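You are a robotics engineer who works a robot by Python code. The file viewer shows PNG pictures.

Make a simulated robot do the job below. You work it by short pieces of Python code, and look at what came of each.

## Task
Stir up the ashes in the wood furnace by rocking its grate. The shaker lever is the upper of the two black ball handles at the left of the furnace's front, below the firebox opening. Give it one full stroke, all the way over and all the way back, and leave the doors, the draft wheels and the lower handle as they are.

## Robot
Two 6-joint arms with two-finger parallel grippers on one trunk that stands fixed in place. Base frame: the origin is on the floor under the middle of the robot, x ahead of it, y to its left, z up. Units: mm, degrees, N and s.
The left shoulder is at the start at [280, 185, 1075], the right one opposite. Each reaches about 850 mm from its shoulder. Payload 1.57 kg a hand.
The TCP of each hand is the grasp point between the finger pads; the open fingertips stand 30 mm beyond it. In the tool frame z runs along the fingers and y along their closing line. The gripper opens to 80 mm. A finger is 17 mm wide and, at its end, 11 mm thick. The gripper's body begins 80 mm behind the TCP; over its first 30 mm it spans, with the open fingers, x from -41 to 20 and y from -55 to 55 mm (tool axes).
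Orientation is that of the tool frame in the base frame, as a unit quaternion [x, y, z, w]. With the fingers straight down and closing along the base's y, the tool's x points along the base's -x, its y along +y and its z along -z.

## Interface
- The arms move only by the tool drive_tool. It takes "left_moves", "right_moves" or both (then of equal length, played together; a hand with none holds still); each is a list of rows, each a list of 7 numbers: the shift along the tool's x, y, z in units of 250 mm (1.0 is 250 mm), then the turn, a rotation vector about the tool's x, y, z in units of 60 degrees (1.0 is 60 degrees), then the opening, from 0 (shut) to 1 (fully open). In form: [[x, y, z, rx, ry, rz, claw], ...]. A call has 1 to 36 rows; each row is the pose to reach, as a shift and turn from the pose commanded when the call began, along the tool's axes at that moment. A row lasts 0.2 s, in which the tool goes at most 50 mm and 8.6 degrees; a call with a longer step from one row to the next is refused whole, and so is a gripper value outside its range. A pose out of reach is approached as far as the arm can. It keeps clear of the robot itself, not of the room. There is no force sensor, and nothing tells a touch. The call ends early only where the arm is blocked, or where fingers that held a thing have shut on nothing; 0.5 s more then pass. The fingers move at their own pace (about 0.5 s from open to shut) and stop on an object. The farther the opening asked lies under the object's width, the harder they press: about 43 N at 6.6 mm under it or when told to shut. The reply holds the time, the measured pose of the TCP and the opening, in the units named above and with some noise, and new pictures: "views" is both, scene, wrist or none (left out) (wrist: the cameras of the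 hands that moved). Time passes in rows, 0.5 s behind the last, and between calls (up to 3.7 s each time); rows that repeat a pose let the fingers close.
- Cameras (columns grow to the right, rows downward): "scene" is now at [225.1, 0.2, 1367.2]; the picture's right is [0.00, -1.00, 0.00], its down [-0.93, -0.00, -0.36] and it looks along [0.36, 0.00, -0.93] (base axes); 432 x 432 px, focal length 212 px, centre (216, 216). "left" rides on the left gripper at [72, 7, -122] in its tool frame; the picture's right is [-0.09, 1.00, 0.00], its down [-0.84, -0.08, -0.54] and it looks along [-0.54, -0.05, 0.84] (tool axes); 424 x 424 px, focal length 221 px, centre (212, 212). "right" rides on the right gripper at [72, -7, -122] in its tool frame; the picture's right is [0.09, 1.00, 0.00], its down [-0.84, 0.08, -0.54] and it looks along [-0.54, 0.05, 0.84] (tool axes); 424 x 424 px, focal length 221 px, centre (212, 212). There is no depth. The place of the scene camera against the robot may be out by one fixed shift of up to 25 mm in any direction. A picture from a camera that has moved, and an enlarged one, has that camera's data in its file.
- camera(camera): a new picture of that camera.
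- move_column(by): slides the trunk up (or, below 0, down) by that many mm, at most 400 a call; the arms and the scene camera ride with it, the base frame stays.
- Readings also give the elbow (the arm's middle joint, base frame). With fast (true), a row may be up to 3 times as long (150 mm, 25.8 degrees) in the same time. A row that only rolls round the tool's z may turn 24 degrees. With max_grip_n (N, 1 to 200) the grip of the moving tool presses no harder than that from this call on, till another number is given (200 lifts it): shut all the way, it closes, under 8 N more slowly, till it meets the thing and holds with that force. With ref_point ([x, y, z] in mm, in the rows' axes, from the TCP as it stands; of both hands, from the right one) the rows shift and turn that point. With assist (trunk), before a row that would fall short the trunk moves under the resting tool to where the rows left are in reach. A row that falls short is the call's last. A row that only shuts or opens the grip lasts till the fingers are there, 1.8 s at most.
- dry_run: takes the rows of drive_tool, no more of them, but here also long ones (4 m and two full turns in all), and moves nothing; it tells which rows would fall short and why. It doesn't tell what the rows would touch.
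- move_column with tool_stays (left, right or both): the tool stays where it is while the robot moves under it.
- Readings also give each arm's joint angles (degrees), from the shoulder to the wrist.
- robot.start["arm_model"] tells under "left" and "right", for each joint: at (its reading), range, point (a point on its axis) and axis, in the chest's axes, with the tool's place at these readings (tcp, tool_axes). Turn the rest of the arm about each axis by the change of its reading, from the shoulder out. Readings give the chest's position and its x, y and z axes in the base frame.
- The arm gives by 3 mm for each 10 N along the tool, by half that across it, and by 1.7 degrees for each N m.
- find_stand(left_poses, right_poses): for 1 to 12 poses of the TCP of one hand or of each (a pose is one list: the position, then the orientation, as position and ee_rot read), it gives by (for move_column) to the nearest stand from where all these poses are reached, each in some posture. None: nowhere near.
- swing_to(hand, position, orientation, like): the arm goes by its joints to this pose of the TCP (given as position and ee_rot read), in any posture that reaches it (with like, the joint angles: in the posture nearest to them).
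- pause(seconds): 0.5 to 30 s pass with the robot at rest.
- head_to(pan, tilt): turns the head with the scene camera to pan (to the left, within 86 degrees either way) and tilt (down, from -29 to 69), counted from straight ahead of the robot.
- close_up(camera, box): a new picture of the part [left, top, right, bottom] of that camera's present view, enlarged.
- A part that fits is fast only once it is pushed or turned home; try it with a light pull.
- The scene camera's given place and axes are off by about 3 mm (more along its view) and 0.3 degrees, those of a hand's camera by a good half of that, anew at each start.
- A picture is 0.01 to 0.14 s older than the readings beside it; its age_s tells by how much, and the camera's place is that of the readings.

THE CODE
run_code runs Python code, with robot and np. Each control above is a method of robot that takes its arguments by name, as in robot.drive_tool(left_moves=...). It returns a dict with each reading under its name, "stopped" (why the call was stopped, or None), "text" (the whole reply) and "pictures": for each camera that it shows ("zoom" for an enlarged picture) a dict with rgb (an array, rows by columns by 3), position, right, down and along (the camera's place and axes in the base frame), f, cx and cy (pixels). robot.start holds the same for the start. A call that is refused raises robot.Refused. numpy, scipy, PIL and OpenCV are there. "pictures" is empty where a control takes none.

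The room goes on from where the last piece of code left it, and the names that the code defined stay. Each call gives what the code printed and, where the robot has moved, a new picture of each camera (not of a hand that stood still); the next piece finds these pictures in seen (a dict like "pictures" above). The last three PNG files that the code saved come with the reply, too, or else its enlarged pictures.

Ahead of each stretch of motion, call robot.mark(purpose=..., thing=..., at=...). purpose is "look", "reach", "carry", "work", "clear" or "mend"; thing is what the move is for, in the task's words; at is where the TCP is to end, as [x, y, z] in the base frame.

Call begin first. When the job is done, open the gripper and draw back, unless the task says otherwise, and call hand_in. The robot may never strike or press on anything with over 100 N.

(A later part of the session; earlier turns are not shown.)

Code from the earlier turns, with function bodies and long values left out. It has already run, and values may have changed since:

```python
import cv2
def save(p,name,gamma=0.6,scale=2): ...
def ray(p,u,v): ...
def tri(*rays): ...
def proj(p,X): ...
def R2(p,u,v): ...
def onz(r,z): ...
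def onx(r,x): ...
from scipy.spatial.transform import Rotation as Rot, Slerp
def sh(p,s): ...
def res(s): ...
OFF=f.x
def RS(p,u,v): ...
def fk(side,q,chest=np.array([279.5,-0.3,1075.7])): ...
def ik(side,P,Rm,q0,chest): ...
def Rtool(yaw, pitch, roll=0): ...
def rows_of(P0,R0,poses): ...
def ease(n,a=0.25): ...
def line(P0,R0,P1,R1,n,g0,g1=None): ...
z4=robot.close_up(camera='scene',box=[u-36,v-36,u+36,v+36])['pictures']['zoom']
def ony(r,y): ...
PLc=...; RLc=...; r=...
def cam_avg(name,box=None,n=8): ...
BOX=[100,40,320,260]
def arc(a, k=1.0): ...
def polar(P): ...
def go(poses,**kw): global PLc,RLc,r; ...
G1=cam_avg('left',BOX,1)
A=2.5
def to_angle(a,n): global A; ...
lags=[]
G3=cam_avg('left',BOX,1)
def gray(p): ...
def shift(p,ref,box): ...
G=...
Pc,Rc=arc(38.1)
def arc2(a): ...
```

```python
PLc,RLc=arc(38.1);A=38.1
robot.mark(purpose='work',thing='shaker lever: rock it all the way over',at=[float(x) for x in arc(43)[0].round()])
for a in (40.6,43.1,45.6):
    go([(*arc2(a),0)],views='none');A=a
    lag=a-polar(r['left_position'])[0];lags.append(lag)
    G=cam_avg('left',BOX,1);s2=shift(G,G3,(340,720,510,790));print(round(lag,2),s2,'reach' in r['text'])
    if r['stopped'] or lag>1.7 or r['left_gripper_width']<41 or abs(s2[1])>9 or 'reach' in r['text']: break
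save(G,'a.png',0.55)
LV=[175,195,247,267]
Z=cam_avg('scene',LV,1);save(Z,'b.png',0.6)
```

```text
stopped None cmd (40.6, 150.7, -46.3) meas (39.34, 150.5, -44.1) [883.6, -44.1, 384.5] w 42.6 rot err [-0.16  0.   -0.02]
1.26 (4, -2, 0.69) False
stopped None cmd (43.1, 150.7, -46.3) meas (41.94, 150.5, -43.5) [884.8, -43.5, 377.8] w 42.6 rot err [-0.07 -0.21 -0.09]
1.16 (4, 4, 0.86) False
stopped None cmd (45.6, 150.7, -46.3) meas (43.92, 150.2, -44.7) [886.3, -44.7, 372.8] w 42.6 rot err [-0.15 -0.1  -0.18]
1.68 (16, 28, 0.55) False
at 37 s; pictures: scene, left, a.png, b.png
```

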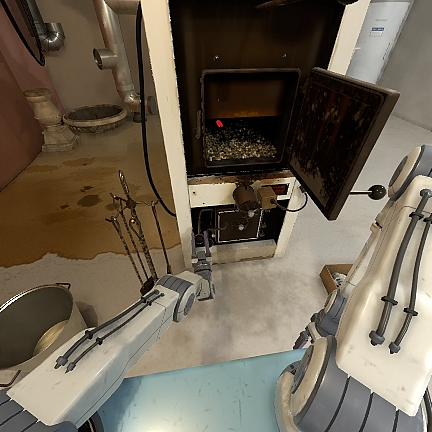

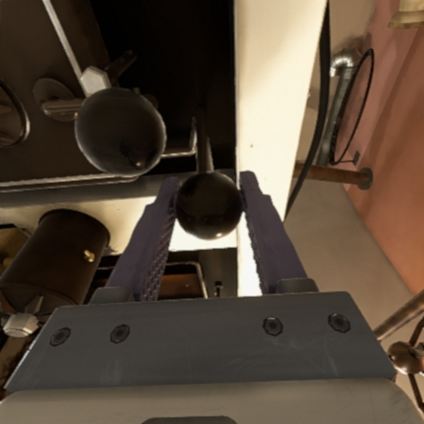

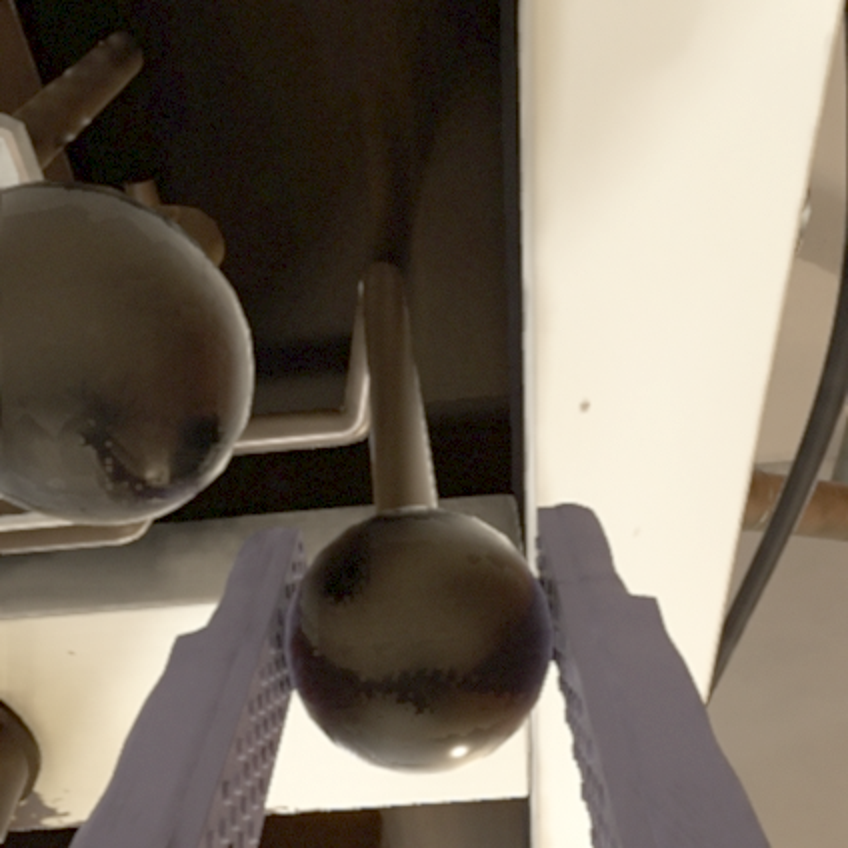

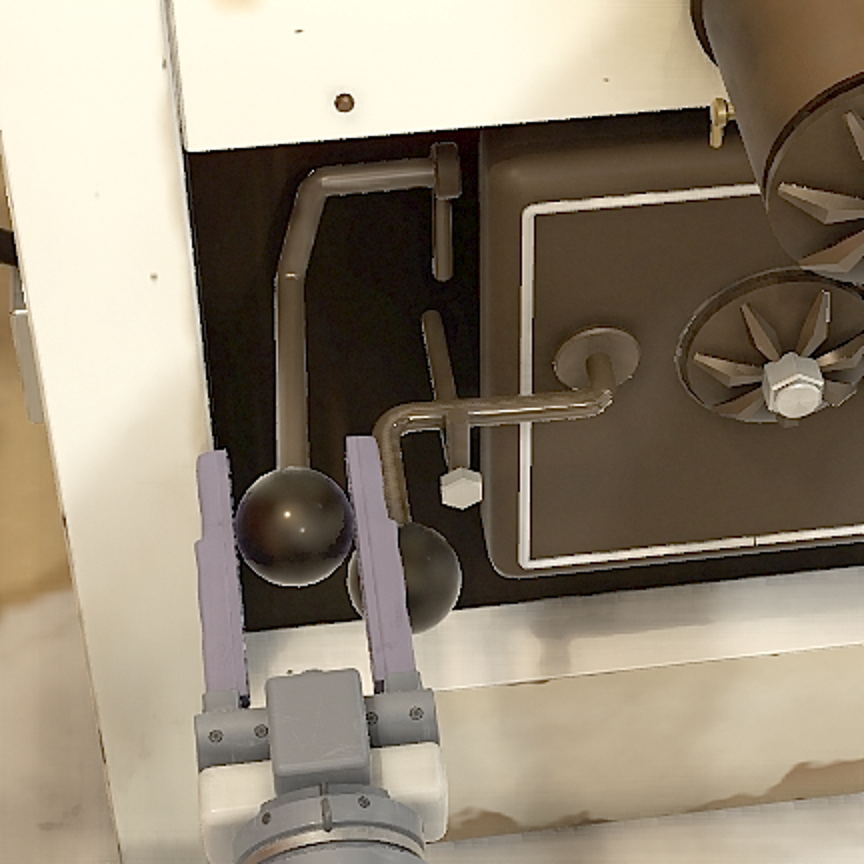

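```python
def sphere(p,pts,R=21.6):
    D=np.array([R2(p,*uv)[1] for uv in pts])
    n=np.linalg.lstsq(D,np.ones(len(D)),rcond=None)[0];c=1/np.linalg.norm(n)
    return p['position']+n*c*R/np.sqrt(1-c*c)
lbh=sphere(G,[(60,182),(150,207),(215,265),(253,375),(232,450),(170,507),(100,524),(0,497)])
ubh=sphere(G,[(288,640),(551,640),(420,771),(420,508),(327,547),(513,733)])
print(lbh,ubh,ubh-lbh)
gap=(ubh-lbh)[2]-21.6-9;print('gap',gap)
if gap>11:
    a=48.1
    go([(*arc2(a),0)],views='none');A=a
    G5=cam_avg('left',BOX,1);save(G5,'a.png',0.55)
    Z2=cam_avg('scene',LV,1);save(Z2,'b.png',0.6)
    print('reach' in r['text'],'ball shift',shift(Z2,Z,(250,470,340,590)),'finger',shift(Z2,Z,(190,440,240,560)),'bg',shift(Z2,Z,(420,140,650,420)))
```

```text
[894.41446045 -87.54701075 321.91471062] [886.27939066 -47.1719452  370.14014889] [-8.13506979 40.37506555 48.22543827]
gap 17.625438269975824
stopped None cmd (48.1, 150.7, -46.3) meas (46.07, 150.3, -43.5) [887.6, -43.5, 367.3] w 42.5 rot err [-0.16 -0.47 -0.01]
False ball shift (0, 4, 0.94) finger (0, 4, 0.95) bg (0, 0, 0.97)
at 42 s; pictures: scene, left, a.png, b.png
```

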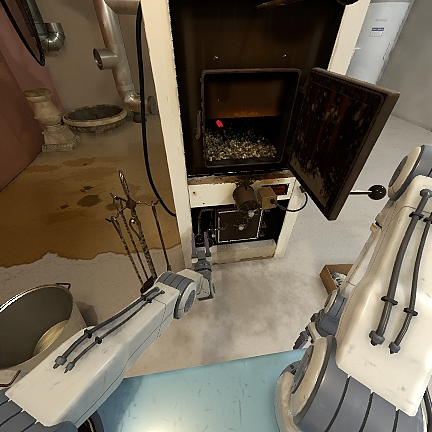

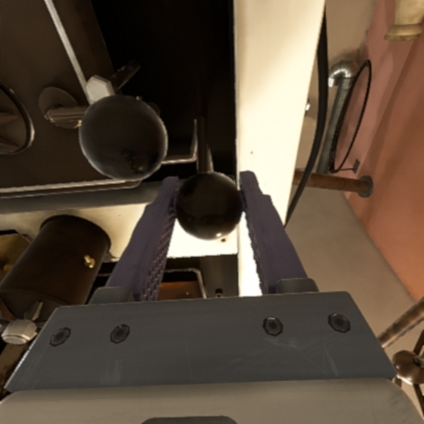

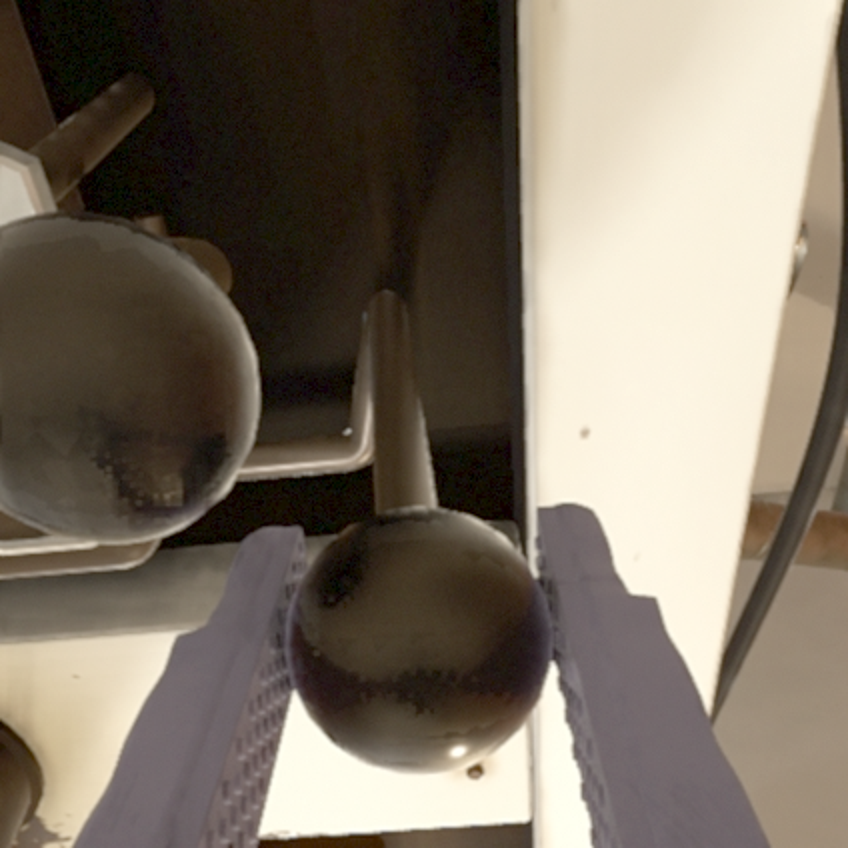

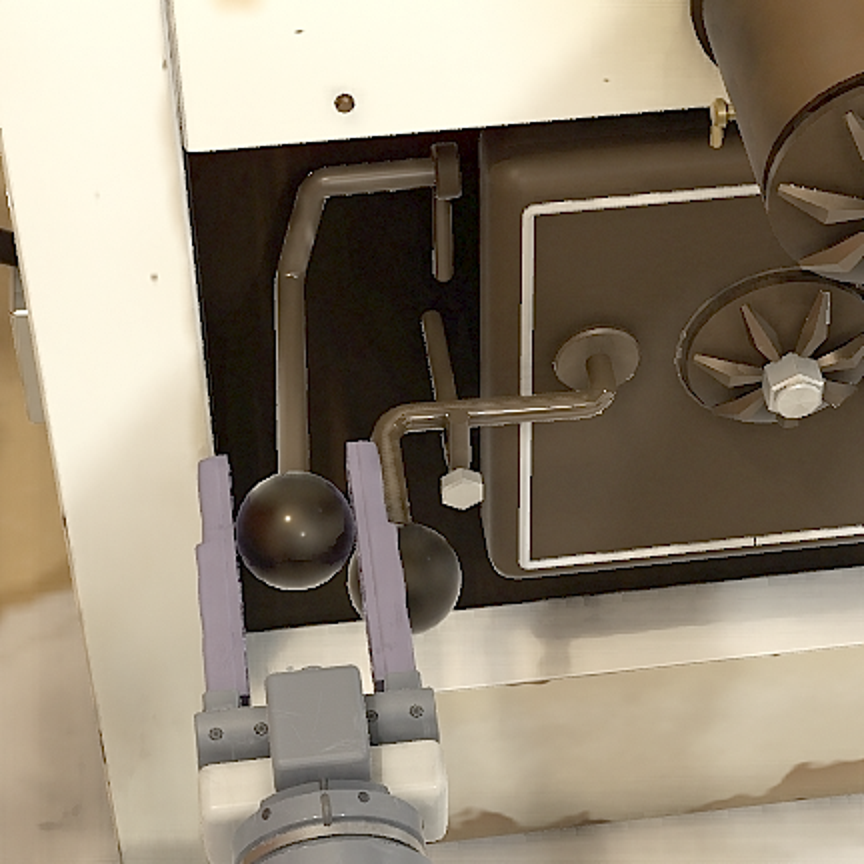

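```python
def subshift(p,ref,box):
    x0,y0,x1,y1=[int(b/2) for b in box];m=10
    T=gray(ref)[y0:y1,x0:x1];I=gray(p)[y0-m:y1+m,x0-m:x1+m]
    c=cv2.matchTemplate(I,T,cv2.TM_CCOEFF_NORMED);_,mx,_,(i,j)=cv2.minMaxLoc(c)
    dy=0.5*(c[j-1,i]-c[j+1,i])/(c[j-1,i]-2*c[j,i]+c[j+1,i])
    return round(float((j-m+dy)*2),2)
print('prev step px',subshift(Z2,Z,(250,470,340,590)),subshift(Z2,Z,(420,140,650,420)))
print('px per deg',(proj(sh(Z2,OFF),arc(46)[0])-proj(sh(Z2,OFF),arc(45)[0]))*2)
a=49.8
go([(arc(a)[0],arc2(49)[1],0)],views='none');A=a
G6=cam_avg('left',BOX,1);save(G6,'a.png',0.55)
Z3=cam_avg('scene',LV,1);save(Z3,'b.png',0.6)
print('reach' in r['text'],'ball',subshift(Z3,Z2,(250,470,340,594)),'finger',subshift(Z3,Z2,(190,440,240,560)),'bg',subshift(Z3,Z2,(420,140,650,420)),'body',subshift(Z3,Z2,(200,660,440,800)))
```

```text
prev step px 4.03 0.19
px per deg [0.19383327 3.27032612]
stopped None cmd (49.8, 150.7, -46.3) meas (46.2, 150.2, -43.5) [887.8, -43.5, 367.0] w 42.6 rot err [-0.09 -0.95  0.07]
False ball 0.6 finger 1.24 bg 0.63 body -0.54
at 47 s; pictures: scene, a.png, b.png
```

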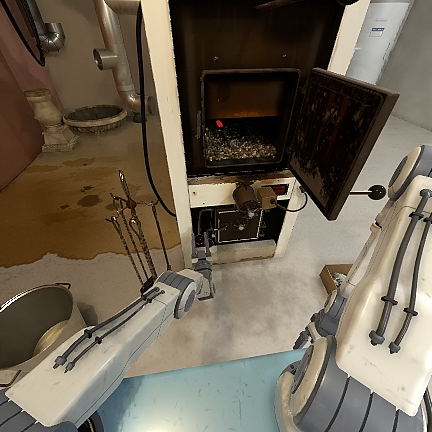

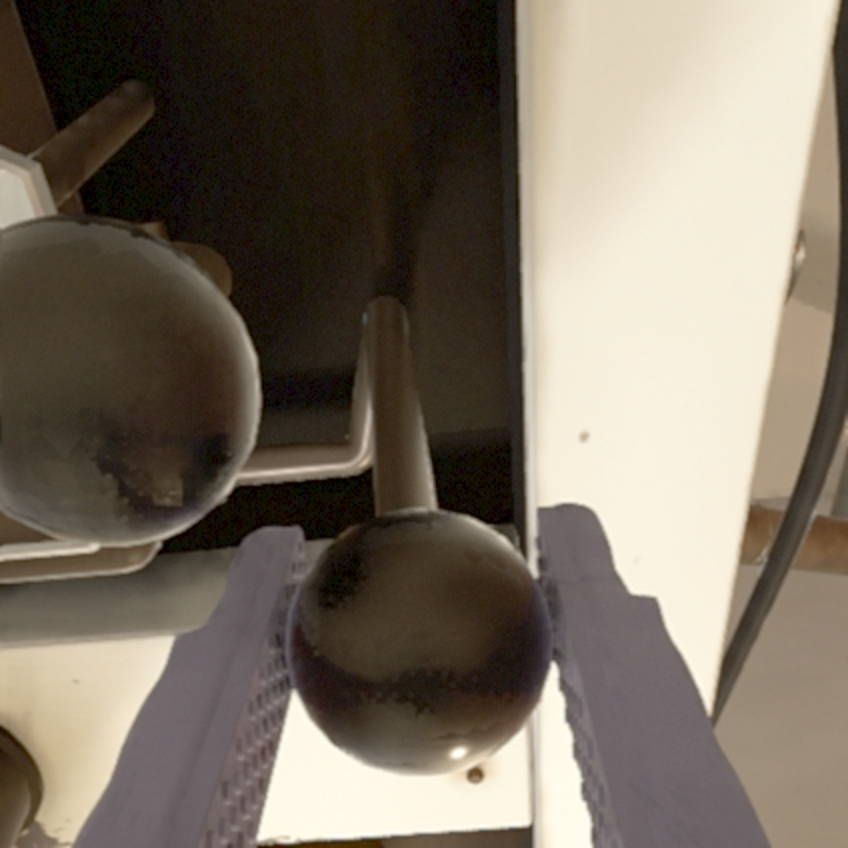

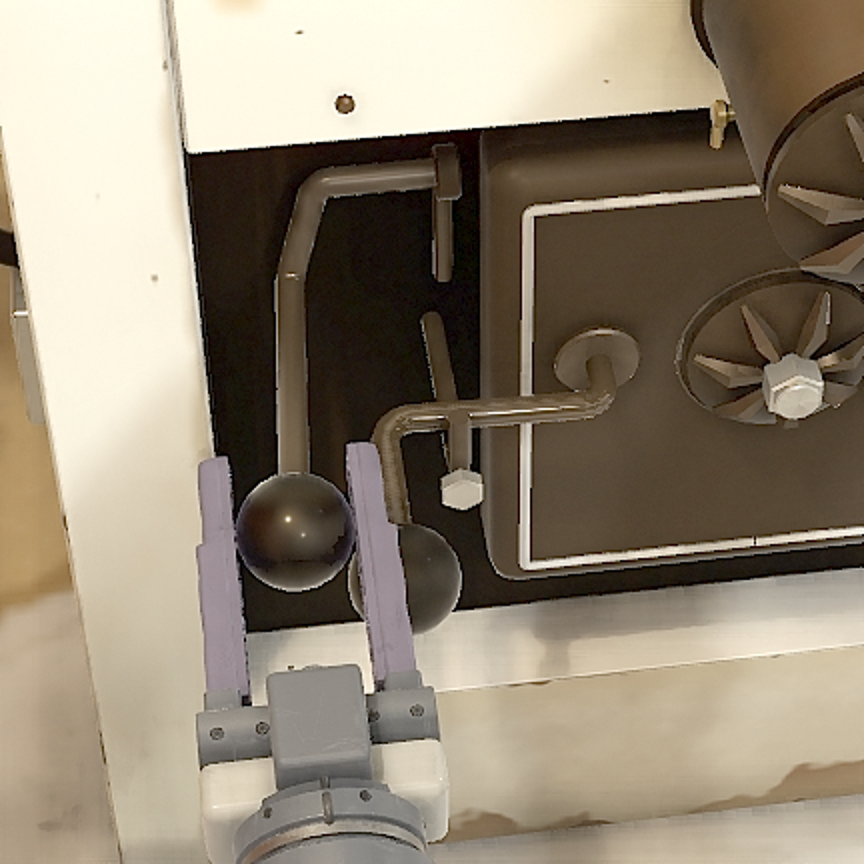

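```python
robot.mark(purpose='work',thing='shaker lever: rock it all the way back',at=[902,-46,484])
p0=20-38.1+0.9*(49-38.1);aend=-2.0
poses=[(arc(A+(aend-A)*s)[0],Rtool(0,p0+(20-p0)*s),0) for s in ease(12,0.35)]
t=robot.dry_run(left_moves=rows_of(PLc,RLc,poses))['text'];print(t)
if 'every row' in t:
    go(poses,views='none');A=aend
    G7=cam_avg('left',BOX,1);save(G7,'a.png',0.55);save(G1,'b.png',0.55)
    print('hub',subshift(G7,G1,(135,270,360,365)),'ball',subshift(G7,G1,(340,720,510,790)),'knee',subshift(G7,G1,(330,115,400,180)),'far',subshift(G7,G1,(790,260,826,370)))
```

```text
every row is in reach
stopped None cmd (-2.0, 150.7, -46.3) meas (0.4, 151.1, -44.1) [901.1, -44.1, 483.5] w 42.6 rot err [ 0.13  0.68 -0.19]
hub 5.7 ball -1.57 knee 8.18 far 7.31
at 50 s; pictures: scene, left, a.png, b.png
```

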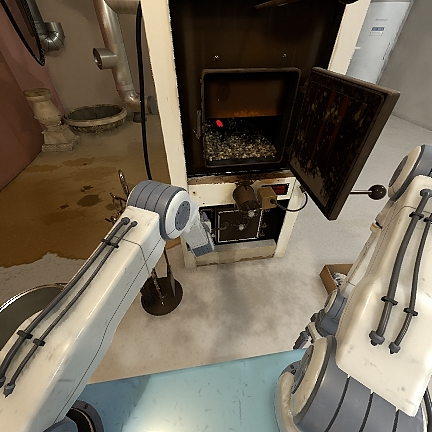

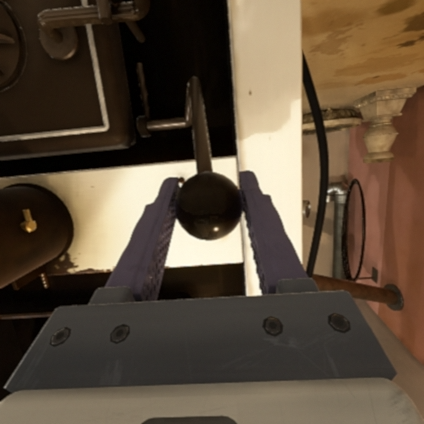

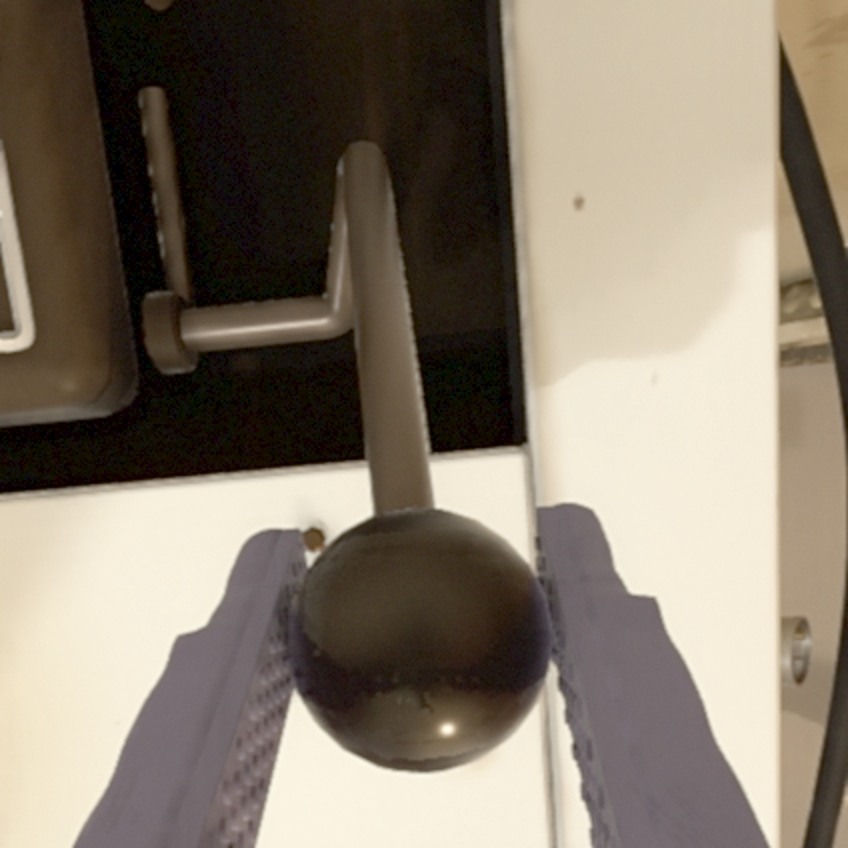

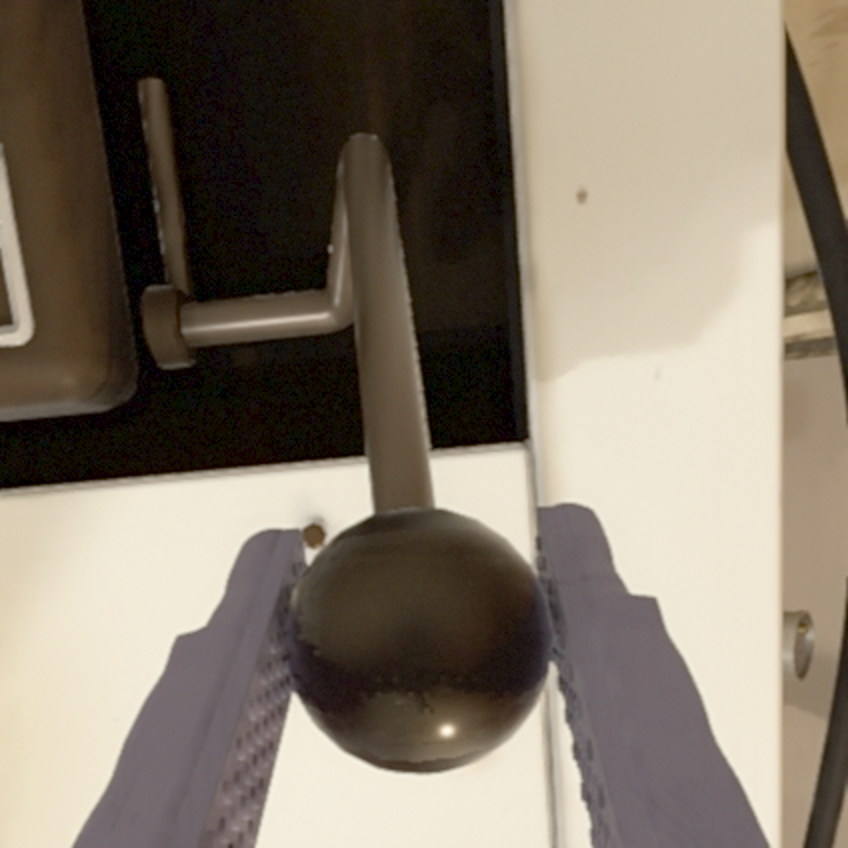

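```python
PE=np.array([745,8,495.]);RE=Rtool(-18,8)
robot.mark(purpose='clear',thing='shaker lever',at=[float(x) for x in PE])
c1=PLc-RLc[:,2]*90
sl=Slerp([0,1],Rot.from_matrix([RLc,RE]))
poses=[(PLc.copy(),RLc,1)]+[((1-s)**2*PLc+2*s*(1-s)*c1+s*s*PE,sl(min(1,max(0,(s-0.2)/0.8))).as_matrix(),1) for s in ease(8,0.35)]
t=robot.dry_run(left_moves=rows_of(PLc,RLc,poses))['text'];print(t)
if 'every row' in t:
    go(poses,views='none')
    u,v=207.85552188053285,216.27756107441408
    ZE=cam_avg('scene',[u-36,v-36,u+36,v+36],1);save(ZE,'a.png',0.6)
    for nm,b in (('upper ball',(245,375,380,510)),('lower ball',(380,695,500,812)),('panel',(200,120,420,330)),('wheel',(715,440,810,600))): print(nm,shift(ZE,z4,b))
    save(cam_avg('scene',[170,50,400,280],1),'b.png',0.7)
```

```text
every row is in reach
stopped None cmd (13.43, 300.0, 8.0) meas (13.93, 301.9, 10.5) [742.4, 10.5, 493.0] w 79.8 rot err [ 0.03  0.45 -0.02]
upper ball (0, 2, 0.9)
lower ball (0, 2, 0.96)
panel (0, 2, 0.97)
wheel (0, 0, 0.85)
at 53 s; pictures: scene, left, a.png, b.png
```

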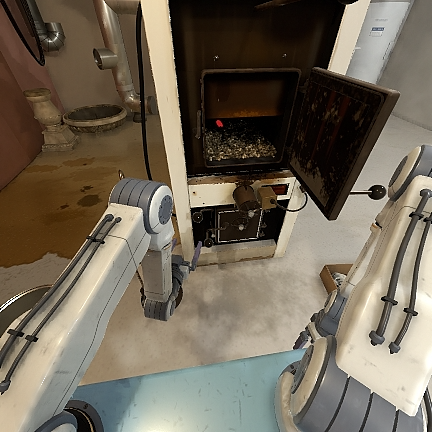

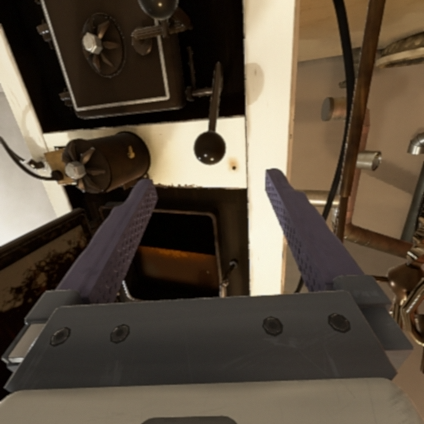

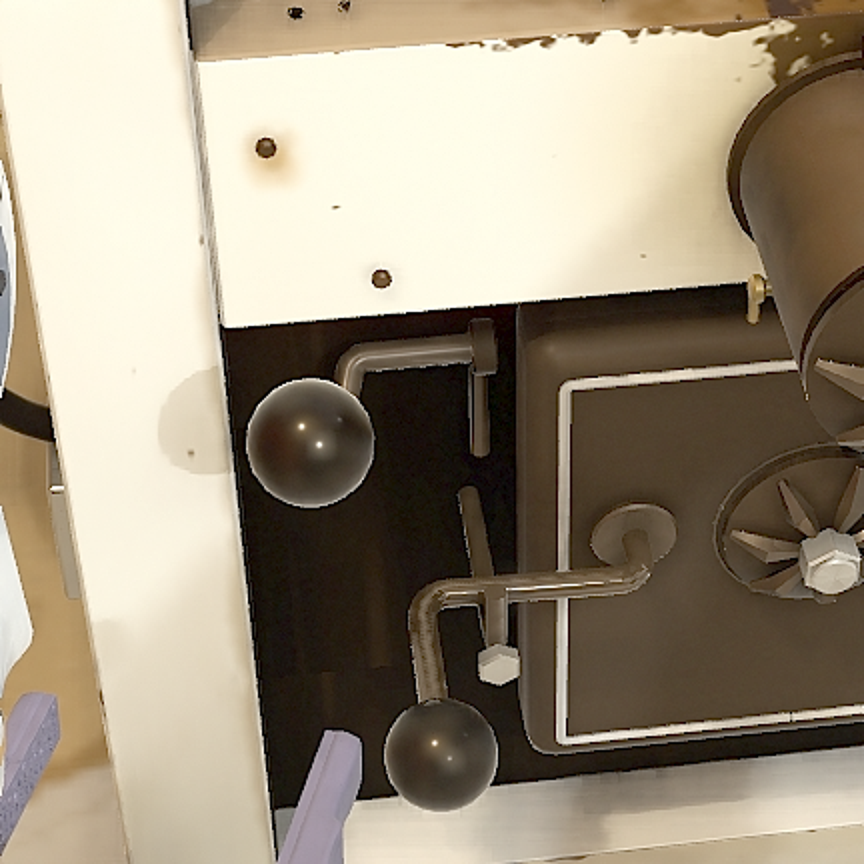

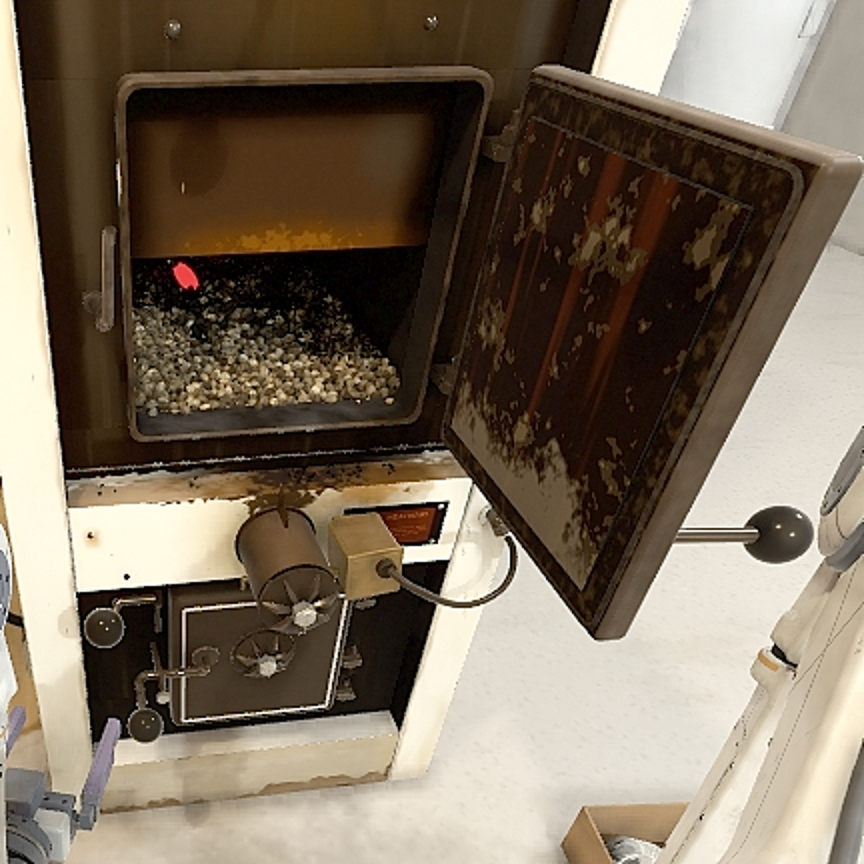

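Request:
hand_in()

```text
Handed in.
```

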